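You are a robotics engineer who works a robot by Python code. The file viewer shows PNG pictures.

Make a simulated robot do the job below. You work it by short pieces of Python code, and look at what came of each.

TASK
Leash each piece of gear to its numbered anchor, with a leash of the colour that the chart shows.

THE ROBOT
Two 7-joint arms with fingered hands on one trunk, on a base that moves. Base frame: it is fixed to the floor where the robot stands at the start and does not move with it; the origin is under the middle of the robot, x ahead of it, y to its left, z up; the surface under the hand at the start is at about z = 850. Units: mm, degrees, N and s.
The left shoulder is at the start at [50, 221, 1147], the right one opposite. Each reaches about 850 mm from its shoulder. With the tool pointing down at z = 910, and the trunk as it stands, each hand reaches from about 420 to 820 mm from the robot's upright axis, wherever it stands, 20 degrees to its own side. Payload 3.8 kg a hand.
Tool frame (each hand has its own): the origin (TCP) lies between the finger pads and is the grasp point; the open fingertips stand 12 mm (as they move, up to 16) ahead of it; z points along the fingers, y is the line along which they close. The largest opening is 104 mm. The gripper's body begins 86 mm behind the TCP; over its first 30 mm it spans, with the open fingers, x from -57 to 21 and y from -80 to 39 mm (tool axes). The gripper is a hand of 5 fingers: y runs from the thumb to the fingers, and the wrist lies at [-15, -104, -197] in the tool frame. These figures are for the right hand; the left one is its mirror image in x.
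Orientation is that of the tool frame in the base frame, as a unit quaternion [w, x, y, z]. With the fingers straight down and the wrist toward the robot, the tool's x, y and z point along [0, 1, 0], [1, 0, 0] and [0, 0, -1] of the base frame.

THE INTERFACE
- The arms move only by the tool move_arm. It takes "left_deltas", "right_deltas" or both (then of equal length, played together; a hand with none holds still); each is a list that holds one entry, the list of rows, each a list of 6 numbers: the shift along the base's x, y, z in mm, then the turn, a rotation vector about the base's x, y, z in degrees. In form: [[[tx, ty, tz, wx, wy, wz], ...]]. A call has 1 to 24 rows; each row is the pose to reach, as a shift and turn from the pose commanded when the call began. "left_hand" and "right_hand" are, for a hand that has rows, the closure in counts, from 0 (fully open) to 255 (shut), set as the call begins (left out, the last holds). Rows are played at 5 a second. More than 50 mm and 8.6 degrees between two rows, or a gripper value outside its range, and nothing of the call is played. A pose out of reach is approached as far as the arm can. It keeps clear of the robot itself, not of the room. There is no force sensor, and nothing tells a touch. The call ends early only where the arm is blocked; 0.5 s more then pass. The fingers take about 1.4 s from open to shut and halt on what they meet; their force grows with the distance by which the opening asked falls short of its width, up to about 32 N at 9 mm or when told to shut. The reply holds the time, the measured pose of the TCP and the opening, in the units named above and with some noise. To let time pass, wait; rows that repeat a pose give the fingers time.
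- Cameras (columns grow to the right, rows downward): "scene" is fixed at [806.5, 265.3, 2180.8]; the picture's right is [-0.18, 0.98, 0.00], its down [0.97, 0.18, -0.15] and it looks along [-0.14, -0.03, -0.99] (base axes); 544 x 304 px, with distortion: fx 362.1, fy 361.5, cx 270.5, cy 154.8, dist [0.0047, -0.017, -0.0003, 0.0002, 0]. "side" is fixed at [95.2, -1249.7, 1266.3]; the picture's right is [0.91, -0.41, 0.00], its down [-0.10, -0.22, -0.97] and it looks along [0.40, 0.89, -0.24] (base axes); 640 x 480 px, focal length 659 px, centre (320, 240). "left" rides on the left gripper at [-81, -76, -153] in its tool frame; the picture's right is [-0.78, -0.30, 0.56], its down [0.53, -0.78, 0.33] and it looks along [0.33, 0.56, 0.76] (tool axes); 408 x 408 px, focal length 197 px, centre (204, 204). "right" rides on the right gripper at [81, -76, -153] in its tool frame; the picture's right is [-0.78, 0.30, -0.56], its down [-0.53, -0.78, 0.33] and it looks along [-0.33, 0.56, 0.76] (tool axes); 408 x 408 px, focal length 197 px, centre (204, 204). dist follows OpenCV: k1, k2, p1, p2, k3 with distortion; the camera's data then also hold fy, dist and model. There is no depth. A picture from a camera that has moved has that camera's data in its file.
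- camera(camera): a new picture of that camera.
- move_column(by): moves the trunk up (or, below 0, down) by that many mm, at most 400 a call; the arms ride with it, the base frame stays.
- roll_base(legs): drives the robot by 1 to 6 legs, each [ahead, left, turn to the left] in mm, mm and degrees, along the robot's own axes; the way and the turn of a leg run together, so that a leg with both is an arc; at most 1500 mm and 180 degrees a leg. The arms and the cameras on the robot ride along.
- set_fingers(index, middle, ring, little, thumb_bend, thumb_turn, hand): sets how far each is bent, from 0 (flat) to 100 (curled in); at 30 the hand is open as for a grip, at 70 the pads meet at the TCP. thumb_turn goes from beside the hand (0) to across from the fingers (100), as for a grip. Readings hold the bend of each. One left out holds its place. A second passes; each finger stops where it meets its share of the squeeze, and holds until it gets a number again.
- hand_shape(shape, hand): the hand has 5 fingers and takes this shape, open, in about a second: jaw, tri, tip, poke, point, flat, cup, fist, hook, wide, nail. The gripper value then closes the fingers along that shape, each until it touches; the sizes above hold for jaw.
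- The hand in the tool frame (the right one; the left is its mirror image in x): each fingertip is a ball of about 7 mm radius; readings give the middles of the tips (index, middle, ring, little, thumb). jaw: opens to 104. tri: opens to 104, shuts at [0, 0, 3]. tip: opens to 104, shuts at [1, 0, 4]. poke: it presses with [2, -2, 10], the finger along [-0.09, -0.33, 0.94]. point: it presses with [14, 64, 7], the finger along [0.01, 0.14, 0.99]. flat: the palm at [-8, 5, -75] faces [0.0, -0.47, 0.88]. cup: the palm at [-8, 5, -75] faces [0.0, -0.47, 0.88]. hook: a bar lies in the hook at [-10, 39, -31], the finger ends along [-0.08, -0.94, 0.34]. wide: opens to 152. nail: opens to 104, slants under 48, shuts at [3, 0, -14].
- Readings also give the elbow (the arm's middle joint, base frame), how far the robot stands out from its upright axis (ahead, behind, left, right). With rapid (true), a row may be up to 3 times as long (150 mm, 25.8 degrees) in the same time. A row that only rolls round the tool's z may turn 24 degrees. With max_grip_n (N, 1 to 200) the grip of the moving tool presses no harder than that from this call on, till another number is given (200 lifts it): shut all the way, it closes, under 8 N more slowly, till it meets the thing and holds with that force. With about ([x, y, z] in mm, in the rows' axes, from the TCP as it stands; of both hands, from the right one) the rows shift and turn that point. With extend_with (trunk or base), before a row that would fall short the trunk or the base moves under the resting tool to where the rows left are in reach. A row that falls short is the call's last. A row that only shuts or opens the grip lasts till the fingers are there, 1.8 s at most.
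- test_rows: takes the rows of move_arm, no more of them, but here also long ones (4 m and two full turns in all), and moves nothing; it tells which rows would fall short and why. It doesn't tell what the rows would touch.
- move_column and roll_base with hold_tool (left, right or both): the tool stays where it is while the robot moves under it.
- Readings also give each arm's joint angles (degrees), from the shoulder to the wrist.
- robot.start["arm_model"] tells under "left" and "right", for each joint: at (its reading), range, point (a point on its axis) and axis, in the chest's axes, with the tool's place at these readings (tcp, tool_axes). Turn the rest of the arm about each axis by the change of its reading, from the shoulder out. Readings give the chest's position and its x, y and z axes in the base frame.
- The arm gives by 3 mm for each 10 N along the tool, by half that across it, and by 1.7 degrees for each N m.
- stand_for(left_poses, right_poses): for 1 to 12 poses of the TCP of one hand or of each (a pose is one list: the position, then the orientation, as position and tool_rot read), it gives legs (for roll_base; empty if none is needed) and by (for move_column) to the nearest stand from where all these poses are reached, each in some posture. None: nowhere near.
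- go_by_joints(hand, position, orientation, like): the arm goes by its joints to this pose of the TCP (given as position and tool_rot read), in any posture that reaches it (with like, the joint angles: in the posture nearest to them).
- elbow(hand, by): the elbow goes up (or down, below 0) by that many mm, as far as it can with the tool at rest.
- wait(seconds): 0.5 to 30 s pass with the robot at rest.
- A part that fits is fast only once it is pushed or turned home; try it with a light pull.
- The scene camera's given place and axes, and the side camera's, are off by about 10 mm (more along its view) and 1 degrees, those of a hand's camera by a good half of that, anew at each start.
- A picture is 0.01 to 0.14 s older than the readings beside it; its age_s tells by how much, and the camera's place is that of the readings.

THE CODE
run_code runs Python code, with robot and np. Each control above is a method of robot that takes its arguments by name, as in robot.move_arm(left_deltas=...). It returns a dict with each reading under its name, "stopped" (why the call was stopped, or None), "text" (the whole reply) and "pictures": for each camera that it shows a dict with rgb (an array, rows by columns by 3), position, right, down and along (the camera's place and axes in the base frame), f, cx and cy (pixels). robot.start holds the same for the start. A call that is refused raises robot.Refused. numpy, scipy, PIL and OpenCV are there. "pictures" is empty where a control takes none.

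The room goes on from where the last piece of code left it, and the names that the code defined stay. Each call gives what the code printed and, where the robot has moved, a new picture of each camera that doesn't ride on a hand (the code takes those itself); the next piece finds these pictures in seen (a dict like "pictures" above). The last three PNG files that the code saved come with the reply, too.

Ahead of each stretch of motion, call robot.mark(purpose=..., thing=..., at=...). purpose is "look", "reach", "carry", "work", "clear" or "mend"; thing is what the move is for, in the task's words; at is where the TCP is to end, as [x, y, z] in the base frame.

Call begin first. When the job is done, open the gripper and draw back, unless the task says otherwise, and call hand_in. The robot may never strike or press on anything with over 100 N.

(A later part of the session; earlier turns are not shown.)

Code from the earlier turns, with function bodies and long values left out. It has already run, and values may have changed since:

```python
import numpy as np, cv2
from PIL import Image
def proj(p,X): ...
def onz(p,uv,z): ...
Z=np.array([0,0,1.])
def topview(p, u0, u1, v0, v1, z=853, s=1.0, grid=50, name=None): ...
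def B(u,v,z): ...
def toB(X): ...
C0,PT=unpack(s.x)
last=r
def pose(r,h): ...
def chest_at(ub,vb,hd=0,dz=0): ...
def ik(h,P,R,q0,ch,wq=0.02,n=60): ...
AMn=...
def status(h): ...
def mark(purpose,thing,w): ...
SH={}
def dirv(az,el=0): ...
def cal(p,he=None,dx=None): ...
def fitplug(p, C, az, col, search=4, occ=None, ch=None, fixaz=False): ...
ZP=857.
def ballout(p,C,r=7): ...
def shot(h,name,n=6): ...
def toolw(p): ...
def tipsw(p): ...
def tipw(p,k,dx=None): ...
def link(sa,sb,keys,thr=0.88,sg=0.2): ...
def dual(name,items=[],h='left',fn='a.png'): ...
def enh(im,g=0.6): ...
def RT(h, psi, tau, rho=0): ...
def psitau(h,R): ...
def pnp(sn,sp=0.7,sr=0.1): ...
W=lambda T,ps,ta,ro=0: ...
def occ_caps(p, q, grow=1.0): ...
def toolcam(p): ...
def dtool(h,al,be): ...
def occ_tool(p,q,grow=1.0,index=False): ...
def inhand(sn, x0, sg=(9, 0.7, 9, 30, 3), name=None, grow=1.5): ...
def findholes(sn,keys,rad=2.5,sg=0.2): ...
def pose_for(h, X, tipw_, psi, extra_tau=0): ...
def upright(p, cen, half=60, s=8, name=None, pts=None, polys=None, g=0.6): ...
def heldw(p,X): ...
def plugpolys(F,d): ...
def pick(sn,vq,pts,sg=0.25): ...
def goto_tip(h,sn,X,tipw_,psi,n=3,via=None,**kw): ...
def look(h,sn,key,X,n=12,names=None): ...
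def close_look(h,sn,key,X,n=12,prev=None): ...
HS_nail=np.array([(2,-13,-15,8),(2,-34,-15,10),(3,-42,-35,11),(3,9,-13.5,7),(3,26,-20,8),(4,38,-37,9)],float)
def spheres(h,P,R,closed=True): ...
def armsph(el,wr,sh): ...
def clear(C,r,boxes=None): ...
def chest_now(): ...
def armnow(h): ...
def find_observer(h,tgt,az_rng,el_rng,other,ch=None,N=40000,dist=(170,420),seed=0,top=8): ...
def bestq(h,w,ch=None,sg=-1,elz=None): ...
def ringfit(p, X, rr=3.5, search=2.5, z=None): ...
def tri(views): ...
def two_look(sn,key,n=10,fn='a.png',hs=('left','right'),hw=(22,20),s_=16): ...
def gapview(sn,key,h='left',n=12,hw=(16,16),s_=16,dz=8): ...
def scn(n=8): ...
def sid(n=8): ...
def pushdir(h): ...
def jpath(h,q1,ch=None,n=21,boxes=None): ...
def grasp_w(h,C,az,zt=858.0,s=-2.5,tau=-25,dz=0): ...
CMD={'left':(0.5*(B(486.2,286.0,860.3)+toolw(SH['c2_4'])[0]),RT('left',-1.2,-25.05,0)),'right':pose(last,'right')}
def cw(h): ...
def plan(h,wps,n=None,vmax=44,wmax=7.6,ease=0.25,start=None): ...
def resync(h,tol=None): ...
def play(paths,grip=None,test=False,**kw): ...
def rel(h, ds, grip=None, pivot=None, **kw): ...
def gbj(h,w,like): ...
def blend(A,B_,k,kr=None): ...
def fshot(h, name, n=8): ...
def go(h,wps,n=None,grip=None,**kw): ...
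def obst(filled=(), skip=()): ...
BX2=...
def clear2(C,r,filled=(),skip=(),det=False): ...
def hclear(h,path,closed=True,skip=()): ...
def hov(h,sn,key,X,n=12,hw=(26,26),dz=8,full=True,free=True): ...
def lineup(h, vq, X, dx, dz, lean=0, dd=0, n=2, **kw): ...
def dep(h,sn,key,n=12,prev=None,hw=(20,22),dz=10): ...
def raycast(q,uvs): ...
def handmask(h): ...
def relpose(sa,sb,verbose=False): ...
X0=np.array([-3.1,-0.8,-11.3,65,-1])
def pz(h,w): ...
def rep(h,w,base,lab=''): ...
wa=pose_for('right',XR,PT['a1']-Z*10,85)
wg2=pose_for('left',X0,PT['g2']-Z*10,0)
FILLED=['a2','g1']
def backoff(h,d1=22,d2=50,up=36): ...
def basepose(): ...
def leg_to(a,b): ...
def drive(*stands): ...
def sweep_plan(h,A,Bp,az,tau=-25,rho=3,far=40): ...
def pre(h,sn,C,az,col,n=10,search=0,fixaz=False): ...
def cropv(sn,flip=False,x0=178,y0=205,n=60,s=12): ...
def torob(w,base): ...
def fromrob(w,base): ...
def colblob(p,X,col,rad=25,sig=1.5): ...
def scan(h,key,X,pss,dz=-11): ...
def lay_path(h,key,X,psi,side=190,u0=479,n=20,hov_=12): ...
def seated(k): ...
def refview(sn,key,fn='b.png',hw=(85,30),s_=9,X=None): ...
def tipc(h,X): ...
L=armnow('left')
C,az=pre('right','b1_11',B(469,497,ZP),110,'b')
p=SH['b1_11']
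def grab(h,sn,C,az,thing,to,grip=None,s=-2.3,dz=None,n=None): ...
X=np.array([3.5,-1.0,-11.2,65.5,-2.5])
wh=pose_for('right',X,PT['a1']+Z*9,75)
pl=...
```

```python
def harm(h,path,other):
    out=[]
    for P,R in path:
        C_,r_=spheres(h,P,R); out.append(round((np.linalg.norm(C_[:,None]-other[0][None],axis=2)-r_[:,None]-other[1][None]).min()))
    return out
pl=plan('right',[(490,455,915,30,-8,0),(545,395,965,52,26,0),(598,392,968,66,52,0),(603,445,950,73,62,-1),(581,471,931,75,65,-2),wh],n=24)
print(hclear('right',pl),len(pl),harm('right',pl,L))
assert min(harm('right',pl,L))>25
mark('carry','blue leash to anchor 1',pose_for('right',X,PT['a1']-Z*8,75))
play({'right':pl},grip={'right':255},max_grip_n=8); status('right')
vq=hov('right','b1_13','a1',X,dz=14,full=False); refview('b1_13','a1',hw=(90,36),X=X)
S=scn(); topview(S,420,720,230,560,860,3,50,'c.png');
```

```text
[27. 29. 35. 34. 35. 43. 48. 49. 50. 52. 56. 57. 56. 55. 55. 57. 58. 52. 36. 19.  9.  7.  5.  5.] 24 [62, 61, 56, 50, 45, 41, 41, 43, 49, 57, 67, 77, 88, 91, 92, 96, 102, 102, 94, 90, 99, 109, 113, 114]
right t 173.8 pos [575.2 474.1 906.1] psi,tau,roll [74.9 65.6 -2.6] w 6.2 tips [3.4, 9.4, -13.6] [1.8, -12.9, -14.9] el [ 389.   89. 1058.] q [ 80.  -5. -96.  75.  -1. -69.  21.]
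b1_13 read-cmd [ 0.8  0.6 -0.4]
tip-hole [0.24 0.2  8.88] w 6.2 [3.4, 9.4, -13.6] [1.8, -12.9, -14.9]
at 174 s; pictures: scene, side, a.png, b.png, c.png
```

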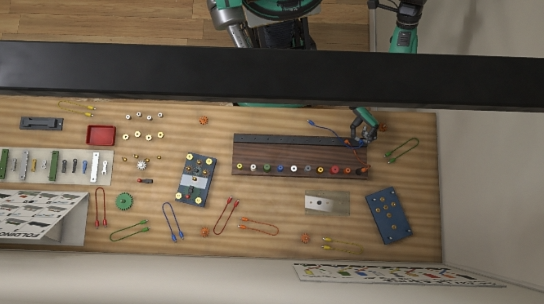

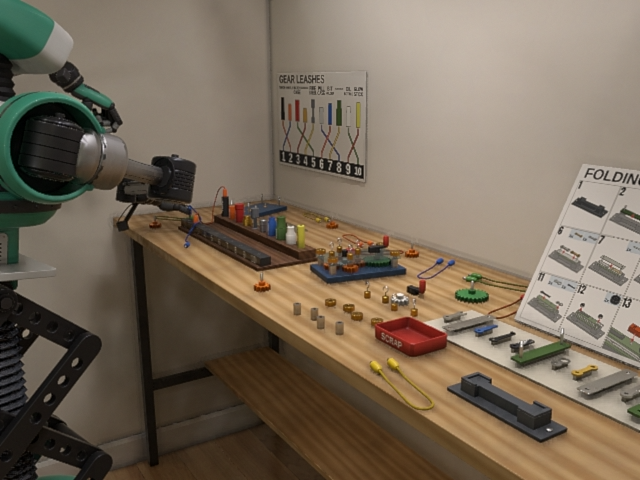

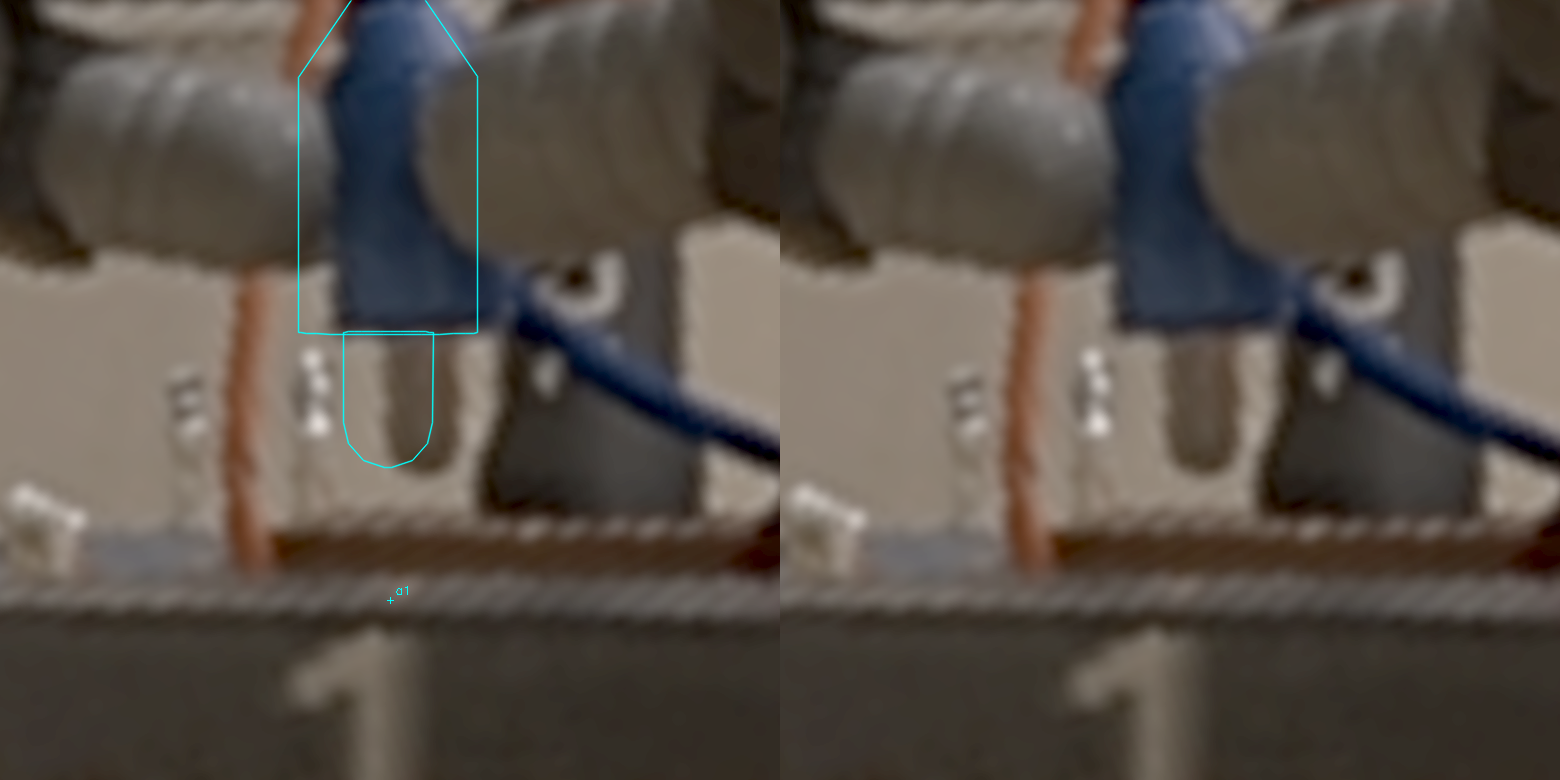

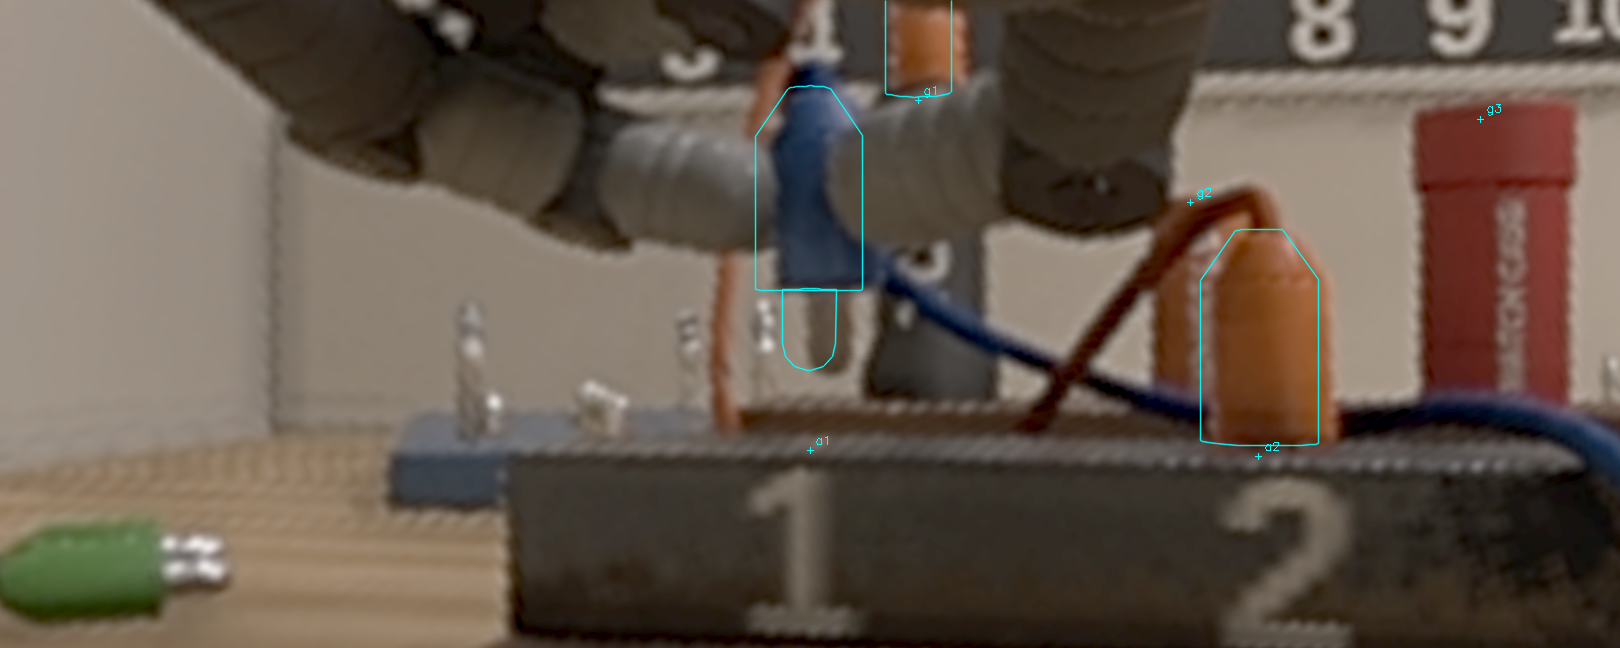

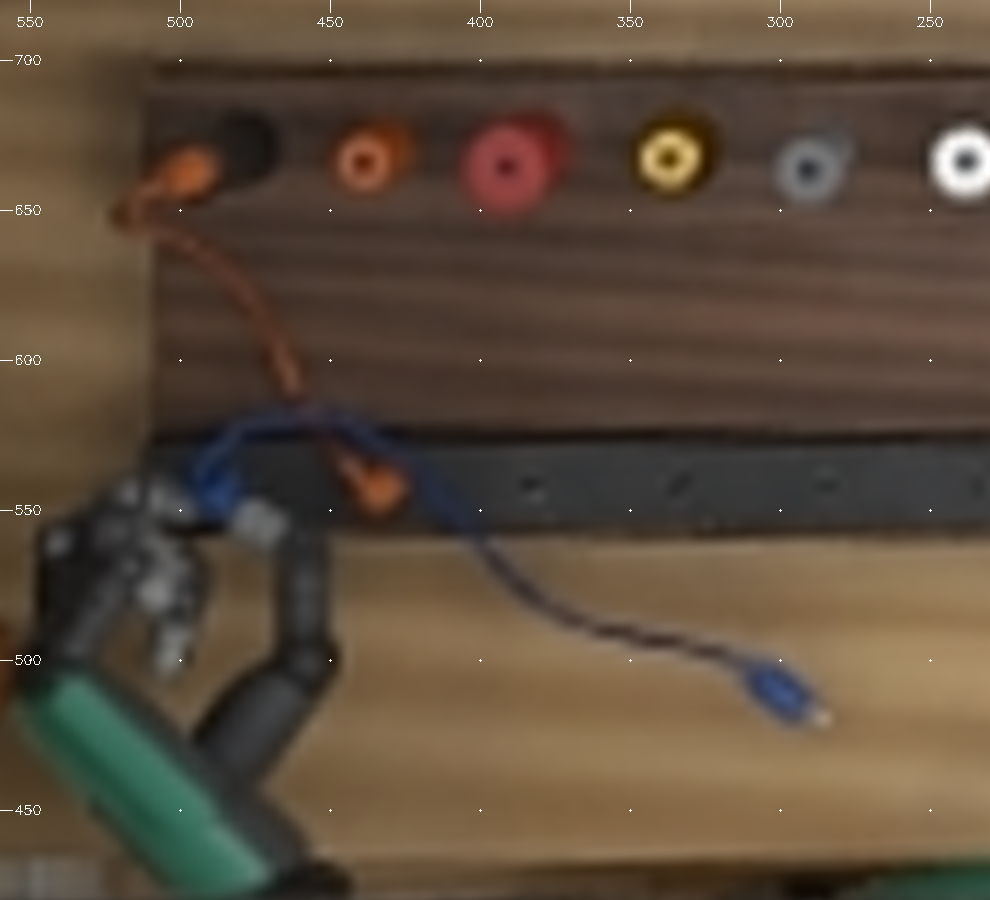

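```python
def fixedview(sn,key,X,fn='a.png'):
    S=scn(24); Sd=sid(24); F,d_=heldw(SH[sn],X); pol=plugpolys(F,d_)+[plugpolys(*seated(k))[0] for k in FILLED if k!=key]
    i0,_=upright(Sd,PT[key]+Z*20,(50,40),8,None,{k:PT[k] for k in PT if k[0] in 'ag' and k[1].isdigit()},pol,g=0.6)
    x=toB(PT[key]); z=(F-11*d_)[2]
    i1=enh(topview(S,x[0]-40,x[0]+40,x[1]-65,x[1]+35,z,8,None),0.7).copy()
    for Pk in [F-11*d_]+[PT[k]+Z*(13 if k in FILLED else 0) for k in PT if k[0] in 'ag' and k[1].isdigit()]:
        y=toB(onz(S,proj(S,Pk),z)); cv2.circle(i1,(int((x[1]+35-y[1])*8),int((x[0]+40-y[0])*8)),48,(0,255,255),1)
    Image.fromarray(np.hstack([i0,i1])).save(fn)
fixedview('b1_13','a1',X)
```

```text
at 174 s; pictures: a.png
```

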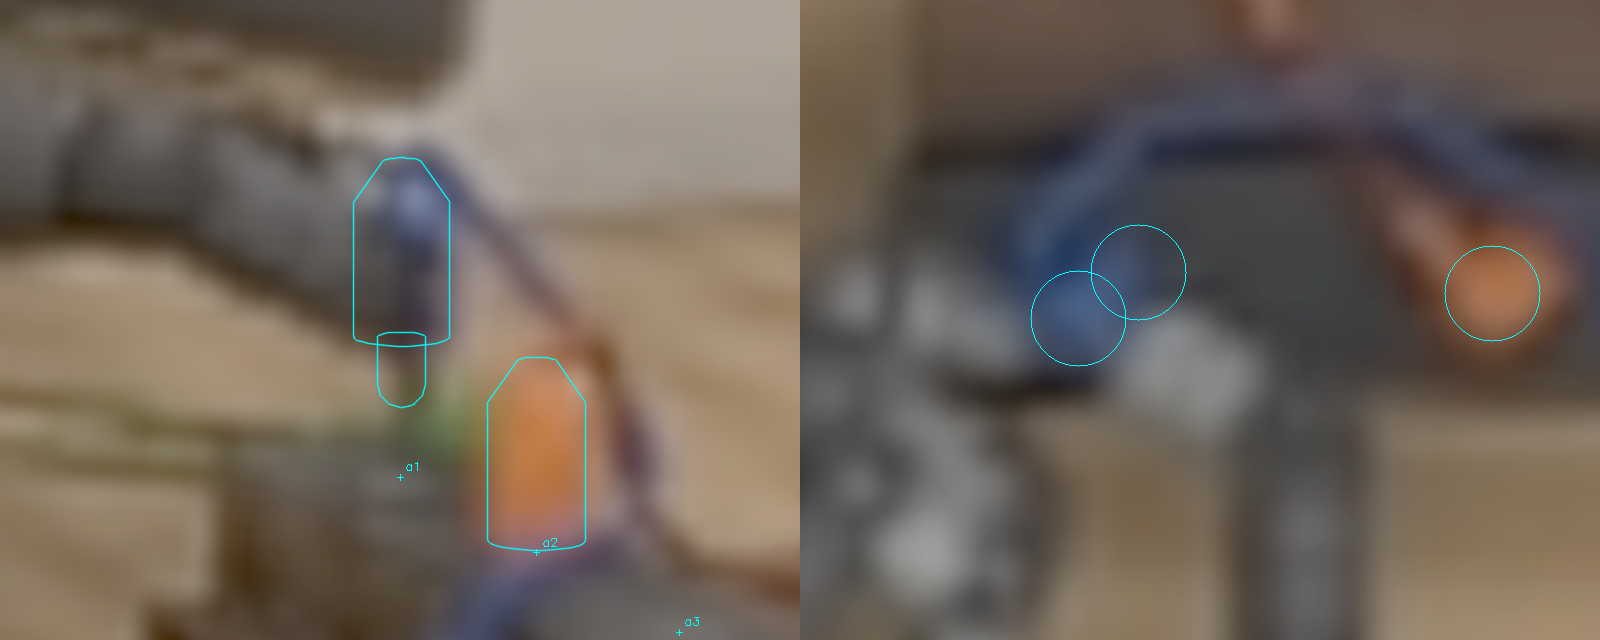

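```python
mark('work','blue leash plug into anchor 1',pose_for('right',X,PT['a1']-Z*8,75))
lineup('right',vq,X,-0.4,-10.8,0,dd=-0.5,n=3)
i0=dep('right','b1_14','a1'); relpose('b1_13','b1_14',True)
```

```text
b1_14 lag(read-cmd) [-0.2  0.5 -0.8] w 6.2 [3.4, 9.4, -13.6] [1.8, -12.9, -14.9]
b1_13 b1_14 146 shift [ -0.7    0.31 -10.16] turn [-0.   -0.08 -0.05] med 0.18
at 175 s; pictures: scene, side, a.png
```

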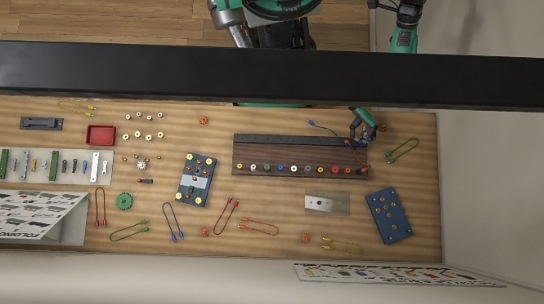

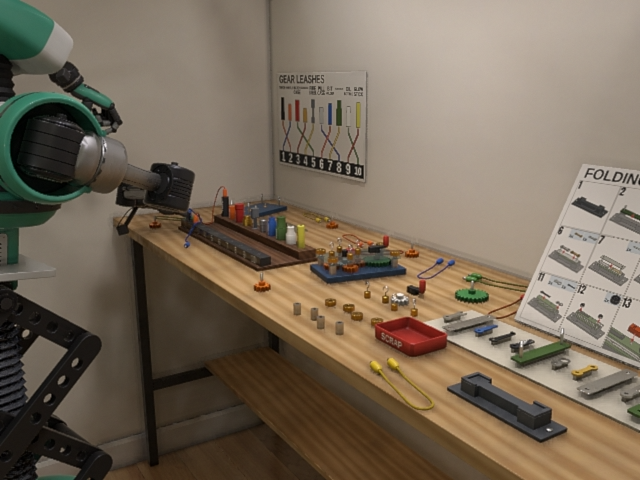

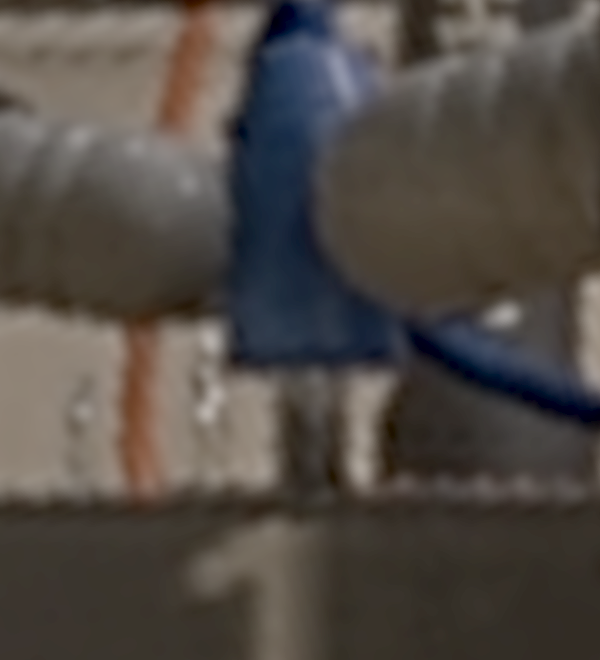

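```python
d=pushdir('right'); print(d)
rel('right',[tuple(d*[1,1,0]),tuple(d*[2,2,1]),tuple(d*[3,3,2.5]),tuple(d*[4,4,4])],grip=255,max_grip_n=24)
i1=dep('right','b1_15','a1',prev=i0); relpose('b1_14','b1_15',True)
```

```text
[ 0.31 -0.08 -1.  ]
b1_15 lag(read-cmd) [-0.3 -1.   1.1] w 3.8 [4.1, 8.4, -12.5] [2.3, -12.6, -14.2]
b1_14 b1_15 132 shift [ 0.45 -1.13 -1.55] turn [ 0.01 -0.06  0.08] med 0.10
at 176 s; pictures: scene, side, a.png
```

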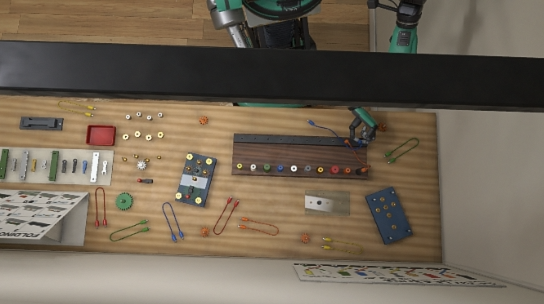

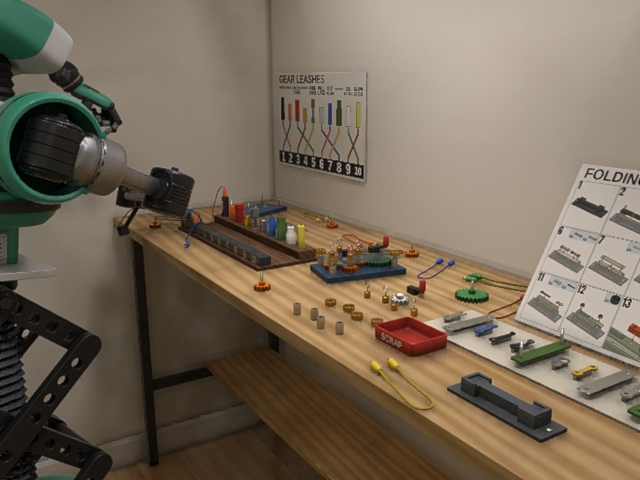

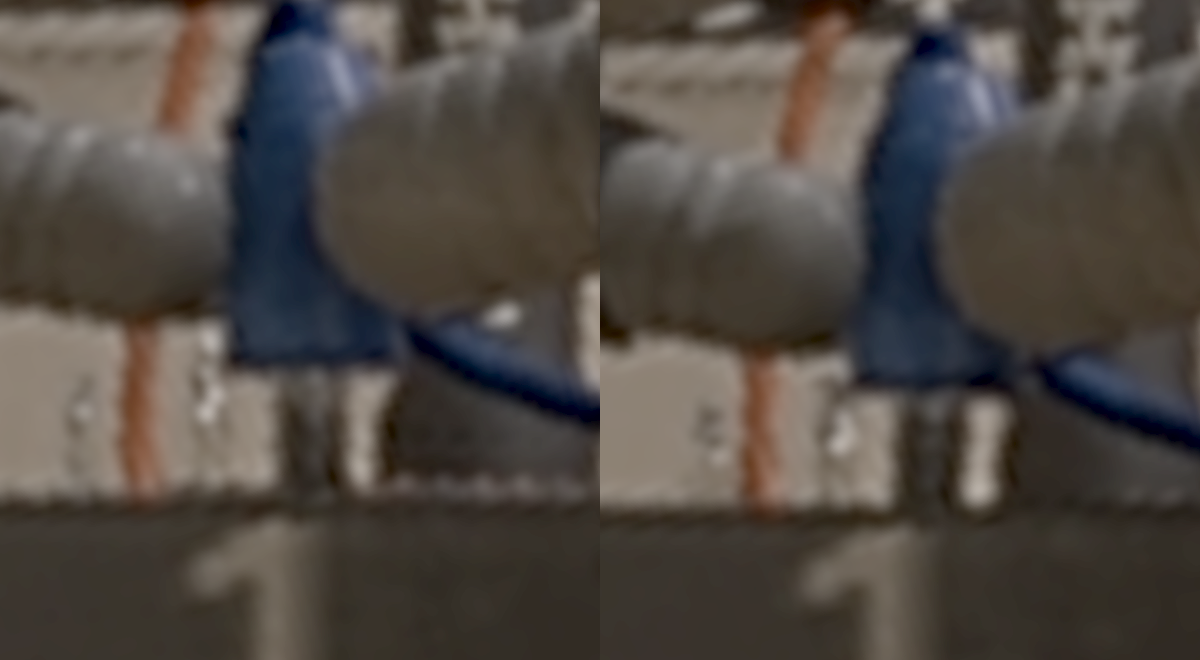

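```python
rel('right',[tuple(d*[1,1,2]),tuple(d*[2,2,4]),tuple(d*[2.5,2.5,5])],grip=255,max_grip_n=200)
i2=dep('right','b1_16','a1',prev=i1); relpose('b1_15','b1_16',True)
```

```text
b1_16 lag(read-cmd) [-0.3 -1.2  4.8] w 3.1 [4.1, 8.4, -12.5] [2.3, -12.6, -14.2]
b1_15 b1_16 125 shift [ 0.26 -0.14 -2.09] turn [ 0.07 -0.08  0.01] med 0.10
at 177 s; pictures: scene, side, a.png
```

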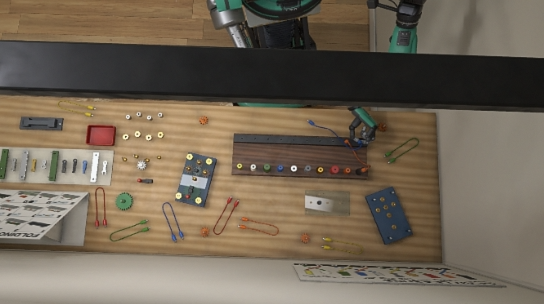

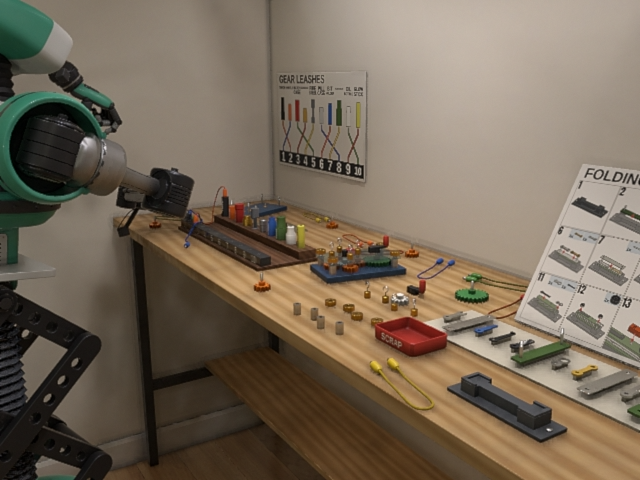

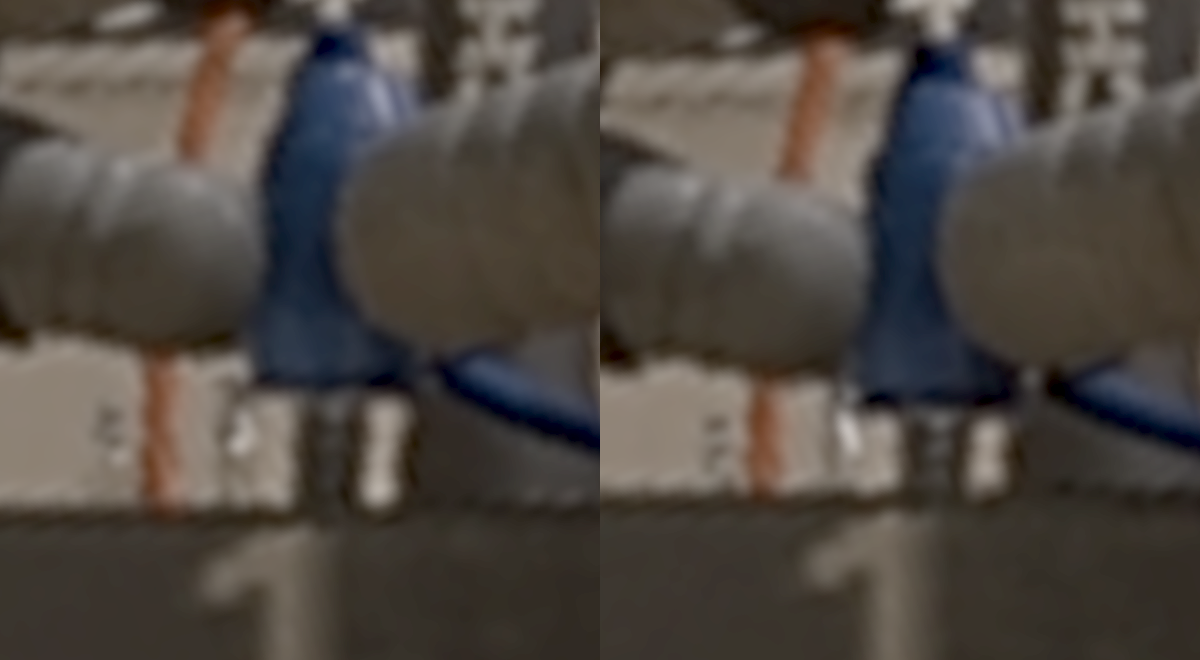

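```python
rel('right',[tuple(d*[0.8,0.8,2.5]),tuple(d*[1.5,1.5,5]),tuple(d*[1.8,1.8,7.5])])
i3=dep('right','b1_17','a1',prev=i2); relpose('b1_16','b1_17',True)
```

```text
b1_17 lag(read-cmd) [-0.9 -0.9  6.3] w 3.1 [4.1, 8.4, -12.5] [0.6, -11.5, -16.1]
b1_16 b1_17 127 shift [-0.27  0.02 -5.76] turn [ 0.16 -0.08  0.01] med 0.13
at 178 s; pictures: scene, side, a.png
```

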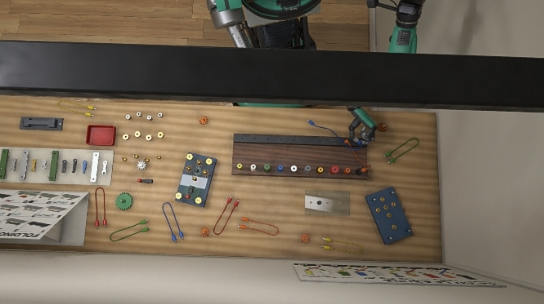

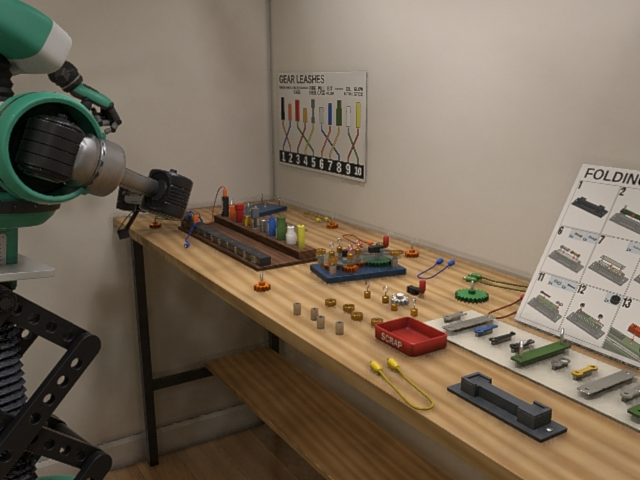

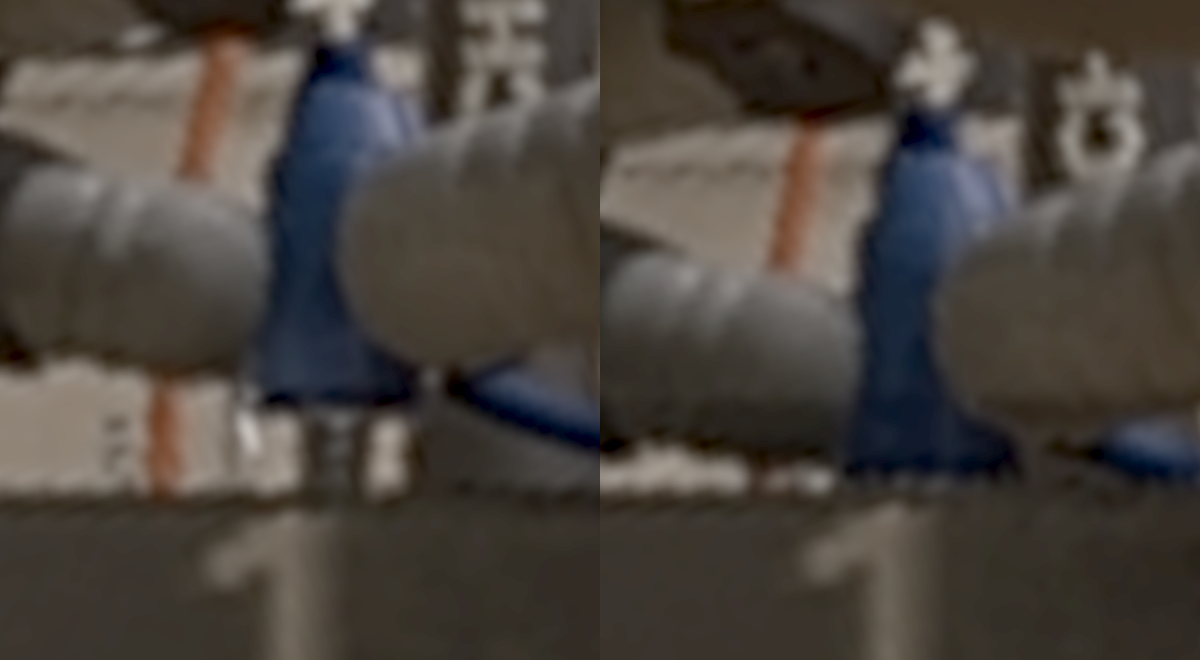

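```python
wr=(450,-100,1100,50,0,0)
mark('clear','blue leash plug in anchor 1',wr)
rel('right',[tuple(-d*[3,3,5]),tuple(-d*[7,7,9.3])])
rel('right',[(0,0,0)],grip=208)
i4=dep('right','b1_18','a1'); FILLED.append('a1'); resync('right',3)
S=scn(12); C,az,e=fitplug(S,B(490,300,ZP),-125,'b',3); print(toB(C),az,e)
C_,az_,e=fitplug(cal(SH['b1_9']),C,az,'b',3); print(toB(C_),az_,e)
wl=grasp_w('left',C,az,dz=14); print(np.round(wl,1),cw('left'),cw('right'))
pr=plan('right',backoff('right')+[(500,300,1020,70,40,0),wr],n=19)
pl=[CMD['left']]*9+plan('left',[(440,380,1020,-25,-10,0),grasp_w('left',C,az,dz=55),wl],n=13)
def armpath(h,path,base=None):
    ch=chest_now() if base is None else chest_at(*base); q_=np.array(last[h+'_joint angles']); out=[]
    for P,R in path:
        q_,err,el,wr_=ik(h,P,R,q_,ch,n=25); a,b=armsph(B(*el),B(*wr_),ch[0]+ch[1]@AMn[h]['pt'][1]); c_,d_=spheres(h,P,R); out.append((np.vstack([a,c_]),np.r_[b,d_]))
    return out
def mutual(pl,pr):
    n=max(len(pl),len(pr)); A=armpath('left',pl+[pl[-1]]*(n-len(pl))); Bq=armpath('right',pr+[pr[-1]]*(n-len(pr)))
    return [round((np.linalg.norm(a[0][:,None]-b[0][None],axis=2)-a[1][:,None]-b[1][None]).min()) for a,b in zip(A,Bq)]
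print(mutual(pl,pr)); print(hclear('right',pr,skip=('a1',)),hclear('left',pl)); play({'left':pl,'right':pr},test=True)
```

```text
b1_18 lag(read-cmd) [ 0.3  0.9 -1.7] w 20.2 [2.4, 16.2, -13.0] [3.1, -17.7, -15.1]
[490.68 297.18 856.98] -114.3255824477214 0.038986751965612486
[487.62 298.95 856.98] -129.62610457510814 0.1667877477324156
[490.3 295.5 858.3 -24.3 -25.    0. ] (np.float64(352.2367507770384), np.float64(518.7098142526653), np.float64(1119.9), np.float64(-7.3942161432999125), np.float64(9.98601809344549), np.float64(0.19996965703959868)) (np.float64(574.6407346441214), np.float64(473.4477971315182), np.float64(888.1709981661907), np.float64(74.9781713232632), np.float64(65.55128970516252), np.float64(-2.554727267909277))
[128, 124, 112, 82, 56, 70, 97, 118, 140, 166, 192, 203, 213, 227, 245, 269, 296, 319, 341, 364, 376, 378]
[  1.   4.  19.  44.  70.  85.  96. 115. 141. 157. 170. 182. 194. 204. 214. 223. 219. 219. 222. 222. 223. 223.] [205. 205. 205. 205. 205. 205. 205. 205. 205. 207. 211. 217. 219. 192. 167. 139. 110.  89.  53.  23.   8.   6.]
22 rows: every row is in reach
at 180 s; pictures: scene, side, a.png
```

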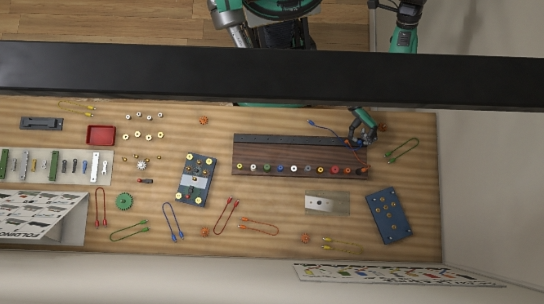

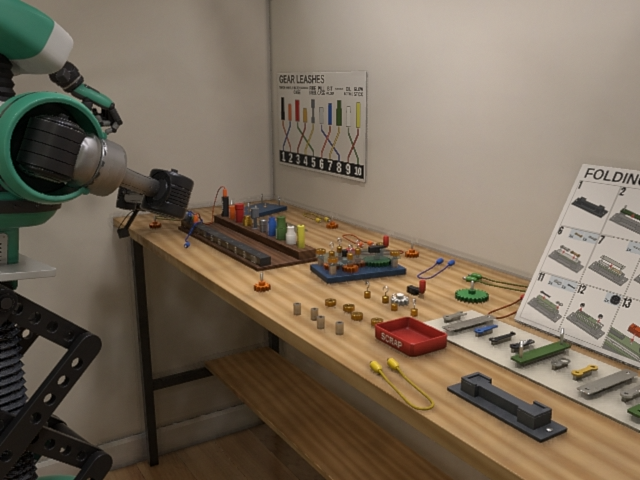

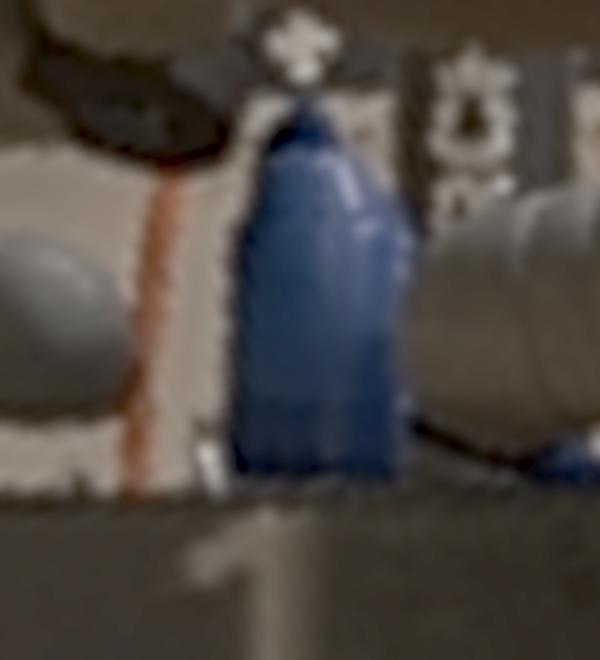

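```python
C=B(489.5,297.5,ZP); az=-122; wl=grasp_w('left',C,az,dz=14)
pl=[CMD['left']]*9+plan('left',[(440,380,1020,-27,-10,0),grasp_w('left',C,az,dz=55),wl],n=13)
play({'left':pl[:9],'right':pr[:9]},grip={'left':198}) if False else None
play({'left':pl,'right':pr},grip={'left':198}); status('left'); status('right'); print(last['stands out'])
mark('reach','free plug of the blue leash',grasp_w('left',C,az))
C,az=pre('left','b2_0',C,az,'b')
w=grasp_w('left',C,az); print(clear2(*spheres('left',B(*w[:3]),RT('left',*w[3:])),FILLED,(),True),clear(*spheres('left',B(*w[:3]),RT('left',*w[3:])),BX2[1:]))
```

```text
left t 185.0 pos [487.9 294.6 859. ] psi,tau,roll [-31.9 -24.8  -0. ] w 23.4 tips [-3.2, 19.1, -13.6] [-2.0, -19.6, -15.2] el [ 224.  609. 1199.] q [-68. 144.  52. 100. 135. -20. -10.]
right t 185.0 pos [ 452.1 -101.9 1099. ] psi,tau,roll [49.8 -0.  -0.1] w 19.6 tips [2.4, 16.2, -13.0] [3.1, -17.7, -15.1] el [ 102. -314. 1223.] q [ 73. 120. -46. 126. 128. -67. -24.]
[556.0, 387.0, 451.0, 554.0]
b2_0 read-cmd [-1.1 -1.3  0.6]
plug [489.4 299.9 857. ] -128.4 rms 0.108 tips [506.2 287.8 872.1] [474.3 309.8 873.1]
(np.float64(43.3), 4, [563.0, 427.0, 905.0, 6.0], np.float64(-5.9)) -5.9134049477279405
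at 185 s; pictures: scene, side, a.png
```

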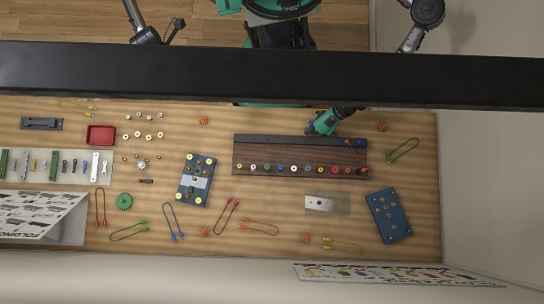

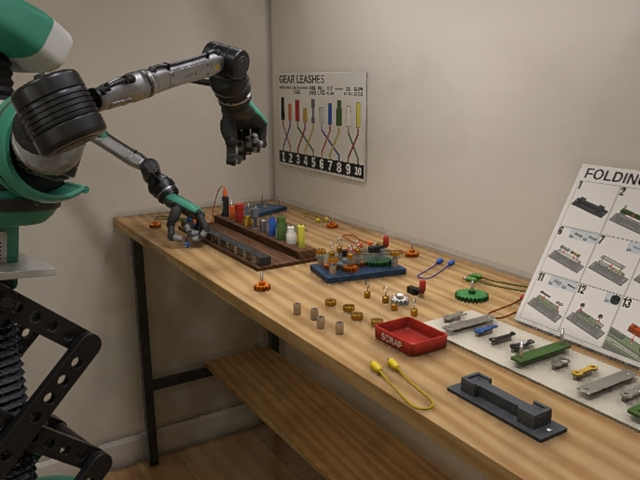

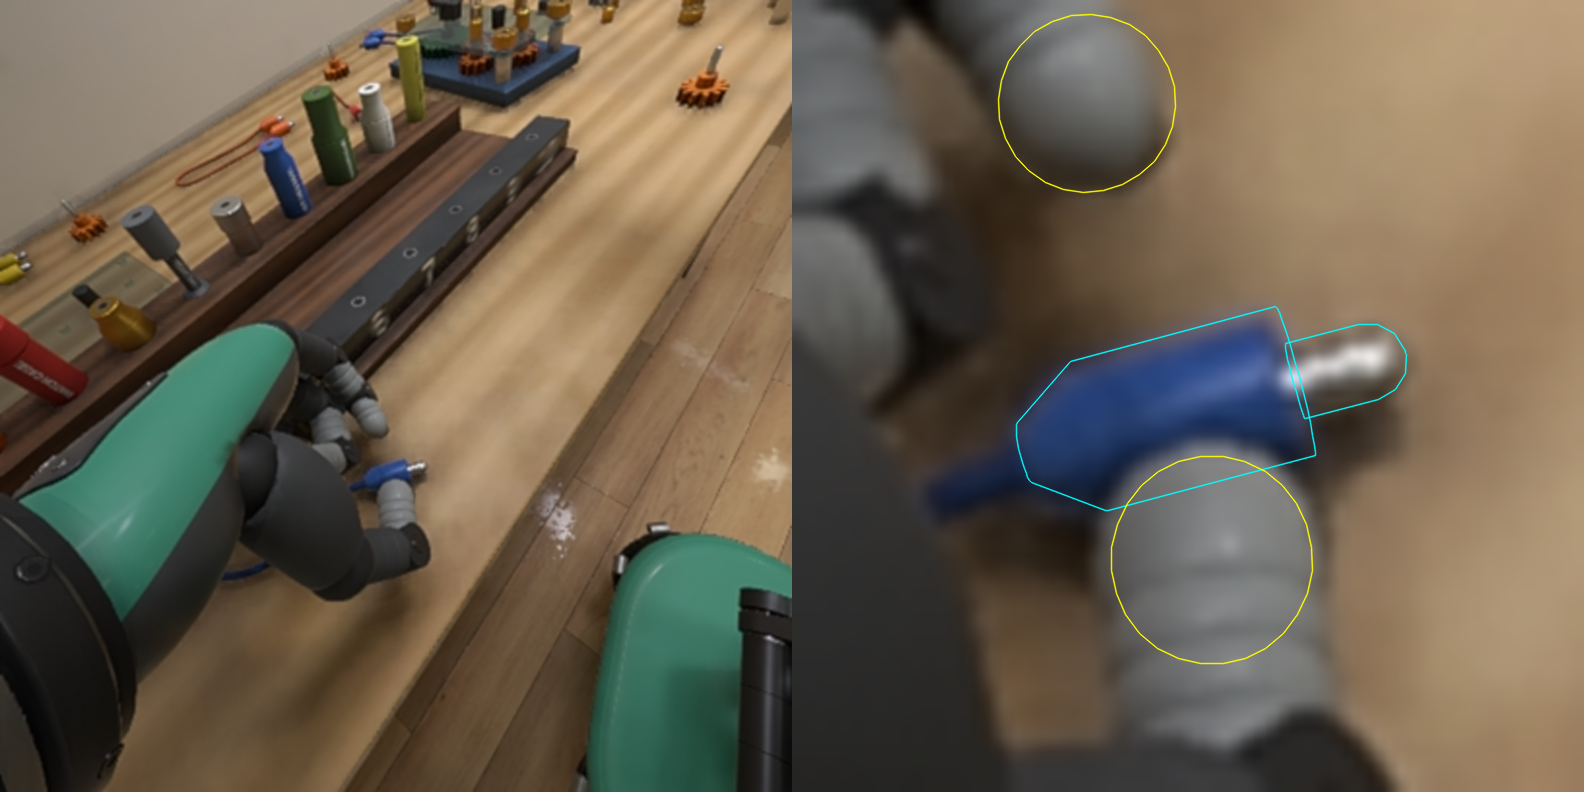

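```python
def gclear(h,w):
    C_,r_=spheres(h,B(*w[:3]),RT(h,*w[3:])); d_=[clear(C_[i:i+1],r_[i:i+1],BX2[1:]) for i in range(len(r_))]; i=int(np.argmin(d_)); return round(d_[i],1),i,toB(C_[i]).round().tolist()
for a_ in(-128,-122,-116,-110):
    print(a_,[(t,gclear('left',grasp_w('left',C,a_,tau=t))) for t in(-25,-21,-17)])
print('now',gclear('left',cw('left')))
Sd=sid(16); C_,r_=spheres('left',*CMD['left'])
upright(Sd,B(520,320,885),(90,60),7,'a.png',None,[(lambda q,c=c,r=r:ballout(q,c,r)) for c,r in zip(C_[[1,4,16,19,25]],r_[[1,4,16,19,25]])],g=0.7);
for al in(65,69,73):
    print(al); scan('left','g2',np.array([-3.1,-0.8,-11.3,al,-1]),(10,5,0,-5,-10,-15,-20))
```

```text
-128 [(-25, (np.float64(-5.7), 19, [544.0, 333.0, 876.0])), (-21, (np.float64(-4.8), 19, [543.0, 332.0, 880.0])), (-17, (np.float64(-3.0), 19, [542.0, 331.0, 884.0]))]
-122 [(-25, (np.float64(-1.9), 19, [540.0, 339.0, 876.0])), (-21, (np.float64(-1.2), 19, [539.0, 337.0, 880.0])), (-17, (np.float64(0.2), 19, [538.0, 336.0, 884.0]))]
-116 [(-25, (np.float64(2.4), 19, [536.0, 344.0, 876.0])), (-21, (np.float64(3.0), 19, [535.0, 342.0, 880.0])), (-17, (np.float64(4.1), 19, [534.0, 341.0, 884.0]))]
-110 [(-25, (np.float64(7.2), 19, [531.0, 348.0, 876.0])), (-21, (np.float64(7.7), 19, [530.0, 347.0, 880.0])), (-17, (np.float64(8.6), 19, [530.0, 345.0, 884.0]))]
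now (np.float64(2.8), 19, [540.0, 336.0, 891.0])
65
10 (np.float64(8.9), 2, [673.0, 379.0, 930.0, 14.0], np.float64(25.4)) ([80, -10, -82, 36, 0, -88, 24], 13, [305, 391, 1071]) cam [623. 245. 912.]
5 (np.float64(7.0), 2, [673.0, 379.0, 930.0, 14.0], np.float64(23.2)) ([79, -3, -83, 47, 0, -88, 23], 20, [301, 423, 1064]) cam [607. 251. 912.]
0 (np.float64(5.6), 2, [673.0, 379.0, 930.0, 14.0], np.float64(14.4)) ([78, 2, -81, 55, -2, -87, 21], 25, [295, 447, 1055]) cam [592. 257. 912.]
-5 (np.float64(4.8), 2, [673.0, 379.0, 930.0, 14.0], np.float64(11.0)) ([78, 6, -84, 62, 0, -85, 21], 29, [291, 470, 1058]) cam [578. 265. 912.]
-10 (np.float64(4.4), 2, [673.0, 379.0, 930.0, 14.0], np.float64(11.0)) ([76, 10, -81, 68, -3, -82, 17], 33, [282, 487, 1047]) cam [564. 274. 912.]
-15 (np.float64(4.4), 2, [673.0, 379.0, 930.0, 14.0], np.float64(11.0)) ([72, 13, -77, 73, -6, -78, 13], 36, [270, 501, 1034]) cam [551. 284. 912.]
-20 (np.float64(4.7), 2, [673.0, 379.0, 930.0, 14.0], np.float64(12.3)) ([72, 17, -78, 77, -5, -74, 12], 40, [263, 518, 1035]) cam [539. 295. 912.]
69
10 (np.float64(6.1), 2, [673.0, 379.0, 930.0, 14.0], np.float64(18.0)) ([80, -13, -84, 31, -1, -87, 23], 10, [304, 375, 1071]) cam [623. 247. 900.]
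5 (np.float64(3.9), 2, [673.0, 379.0, 930.0, 14.0], np.float64(15.8)) ([80, -5, -86, 44, -1, -88, 23], 18, [302, 413, 1065]) cam [607. 252. 900.]
0 (np.float64(2.2), 2, [673.0, 379.0, 930.0, 14.0], np.float64(4.5)) ([78, 0, -85, 53, -3, -87, 21], 23, [297, 440, 1058]) cam [592. 258. 900.]
-5 (np.float64(1.1), 2, [673.0, 379.0, 930.0, 14.0], np.float64(-0.8)) ([76, 5, -83, 61, -6, -85, 19], 28, [290, 462, 1049]) cam [578. 266. 900.]
-10 (np.float64(0.6), 2, [673.0, 379.0, 930.0, 14.0], np.float64(-0.8)) ([77, 9, -85, 67, -4, -83, 19], 32, [285, 483, 1052]) cam [564. 275. 900.]
-15 (np.float64(0.6), 2, [673.0, 379.0, 930.0, 14.0], np.float64(-0.8)) ([74, 13, -81, 72, -7, -79, 15], 36, [274, 499, 1040]) cam [551. 285. 900.]
-20 (np.float64(1.1), 2, [673.0, 379.0, 930.0, 14.0], np.float64(1.0)) ([71, 16, -77, 77, -10, -75, 11], 39, [262, 512, 1027]) cam [539. 296. 900.]
73
10 (np.float64(3.8), 2, [673.0, 379.0, 930.0, 14.0], np.float64(8.4)) ([79, -17, -85, 23, -5, -85, 22], 6, [301, 355, 1069]) cam [623. 249. 888.]
5 (np.float64(1.3), 2, [673.0, 379.0, 930.0, 14.0], np.float64(8.4)) ([78, -7, -83, 40, -7, -88, 20], 16, [300, 401, 1057]) cam [607. 254. 888.]
0 (np.float64(-0.7), 2, [673.0, 379.0, 930.0, 14.0], np.float64(-2.8)) ([76, -1, -83, 51, -9, -88, 19], 22, [296, 430, 1049]) cam [592. 260. 888.]
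-5 (np.float64(-2.1), 2, [673.0, 379.0, 930.0, 14.0], np.float64(-12.5)) ([74, 3, -81, 59, -11, -86, 17], 26, [288, 453, 1040]) cam [578. 268. 888.]
-10 (np.float64(-2.7), 2, [673.0, 379.0, 930.0, 14.0], np.float64(-12.6)) ([75, 8, -84, 65, -9, -83, 17], 31, [283, 476, 1043]) cam [565. 277. 888.]
-15 (np.float64(-2.7), 2, [673.0, 379.0, 930.0, 14.0], np.float64(-12.6)) ([72, 11, -81, 71, -13, -79, 13], 34, [273, 493, 1031]) cam [552. 287. 888.]
-20 (np.float64(-2.0), 2, [673.0, 379.0, 930.0, 14.0], np.float64(-9.3)) ([73, 15, -82, 76, -12, -76, 13], 38, [266, 511, 1033]) cam [540. 298. 888.]
at 185 s; pictures: a.png
```

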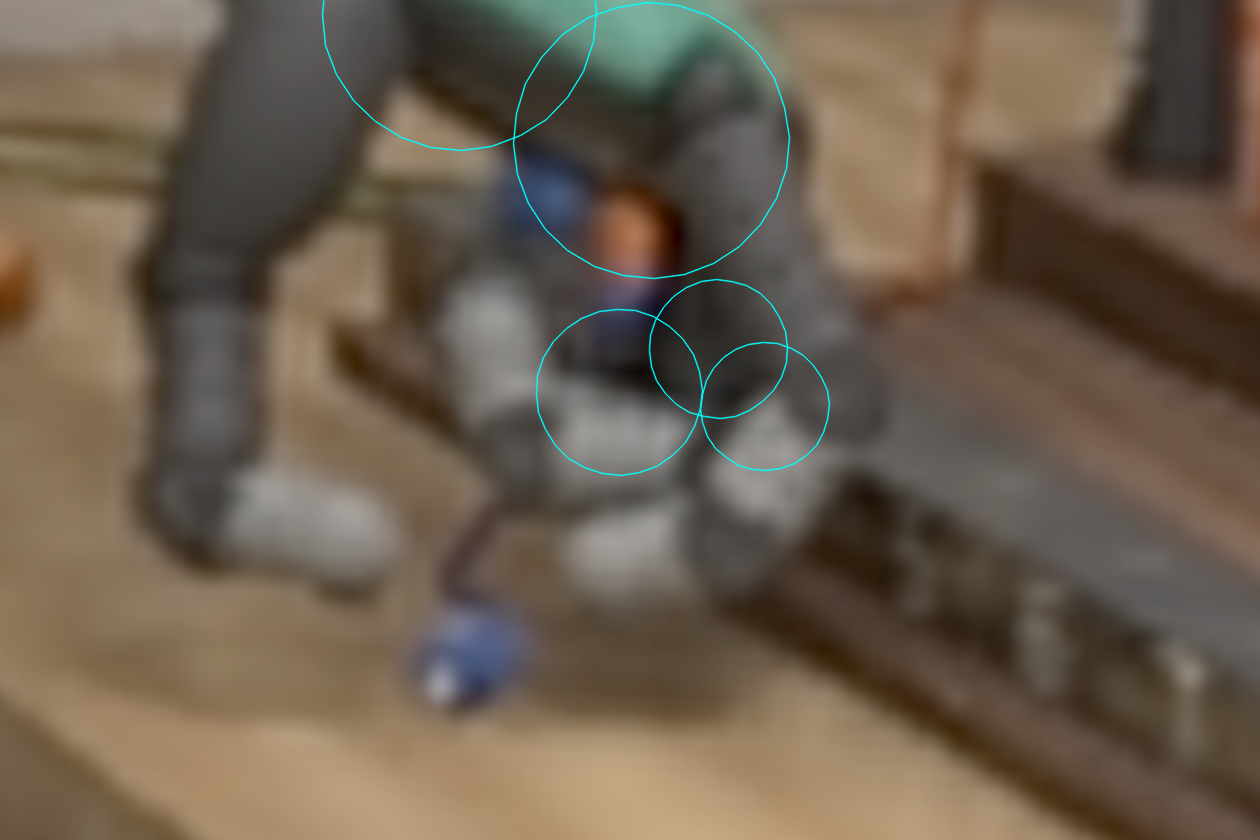

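```python
HS_nail=np.vstack([HS_nail,[4,47,-41,10]])
Cs=C-6*dirv(-32)
X=grab('left','b2_1',Cs,-122,'free plug of the blue leash to the whistle',wg2)
```

```text
left t 186.0 pos [483.5 299.8 844.6] psi,tau,roll [-31.9 -24.7  -0.1] w 23.4 tips [-3.2, 19.1, -13.6] [-2.0, -19.6, -15.2] el [ 227.  607. 1197.] q [-68. 145.  49. 100. 140. -18. -16.]
left t 187.6 pos [483.4 299.8 844.5] psi,tau,roll [-31.9 -24.7  -0.1] w 6.9 tips [-3.8, 9.0, -13.5] [-1.8, -12.8, -14.4] el [ 227.  607. 1197.] q [-68. 145.  49. 100. 140. -18. -16.]
expected in hand [ -3.7  -0.3 -12.3]
left t 188.8 pos [484.1 300.6 872.1] psi,tau,roll [-31.9 -24.7  -0.1] w 6.4 tips [-3.8, 9.0, -13.5] [-1.8, -12.8, -14.4] el [ 219.  607. 1213.] q [-63. 144.  48. 102. 140. -20. -14.]
b2_1 read-cmd [-0.2 -0.1 -0.3]
b2_1 C [ -6.   -3.1 -14.9] al,be [75. -8.] ball [-20.4  -5.2 -11. ] uv [217.65 231.6 ] [201.57 236.72] rms 0.179 w 6.4
at 189 s; pictures: scene, side, a.png, b.png
```

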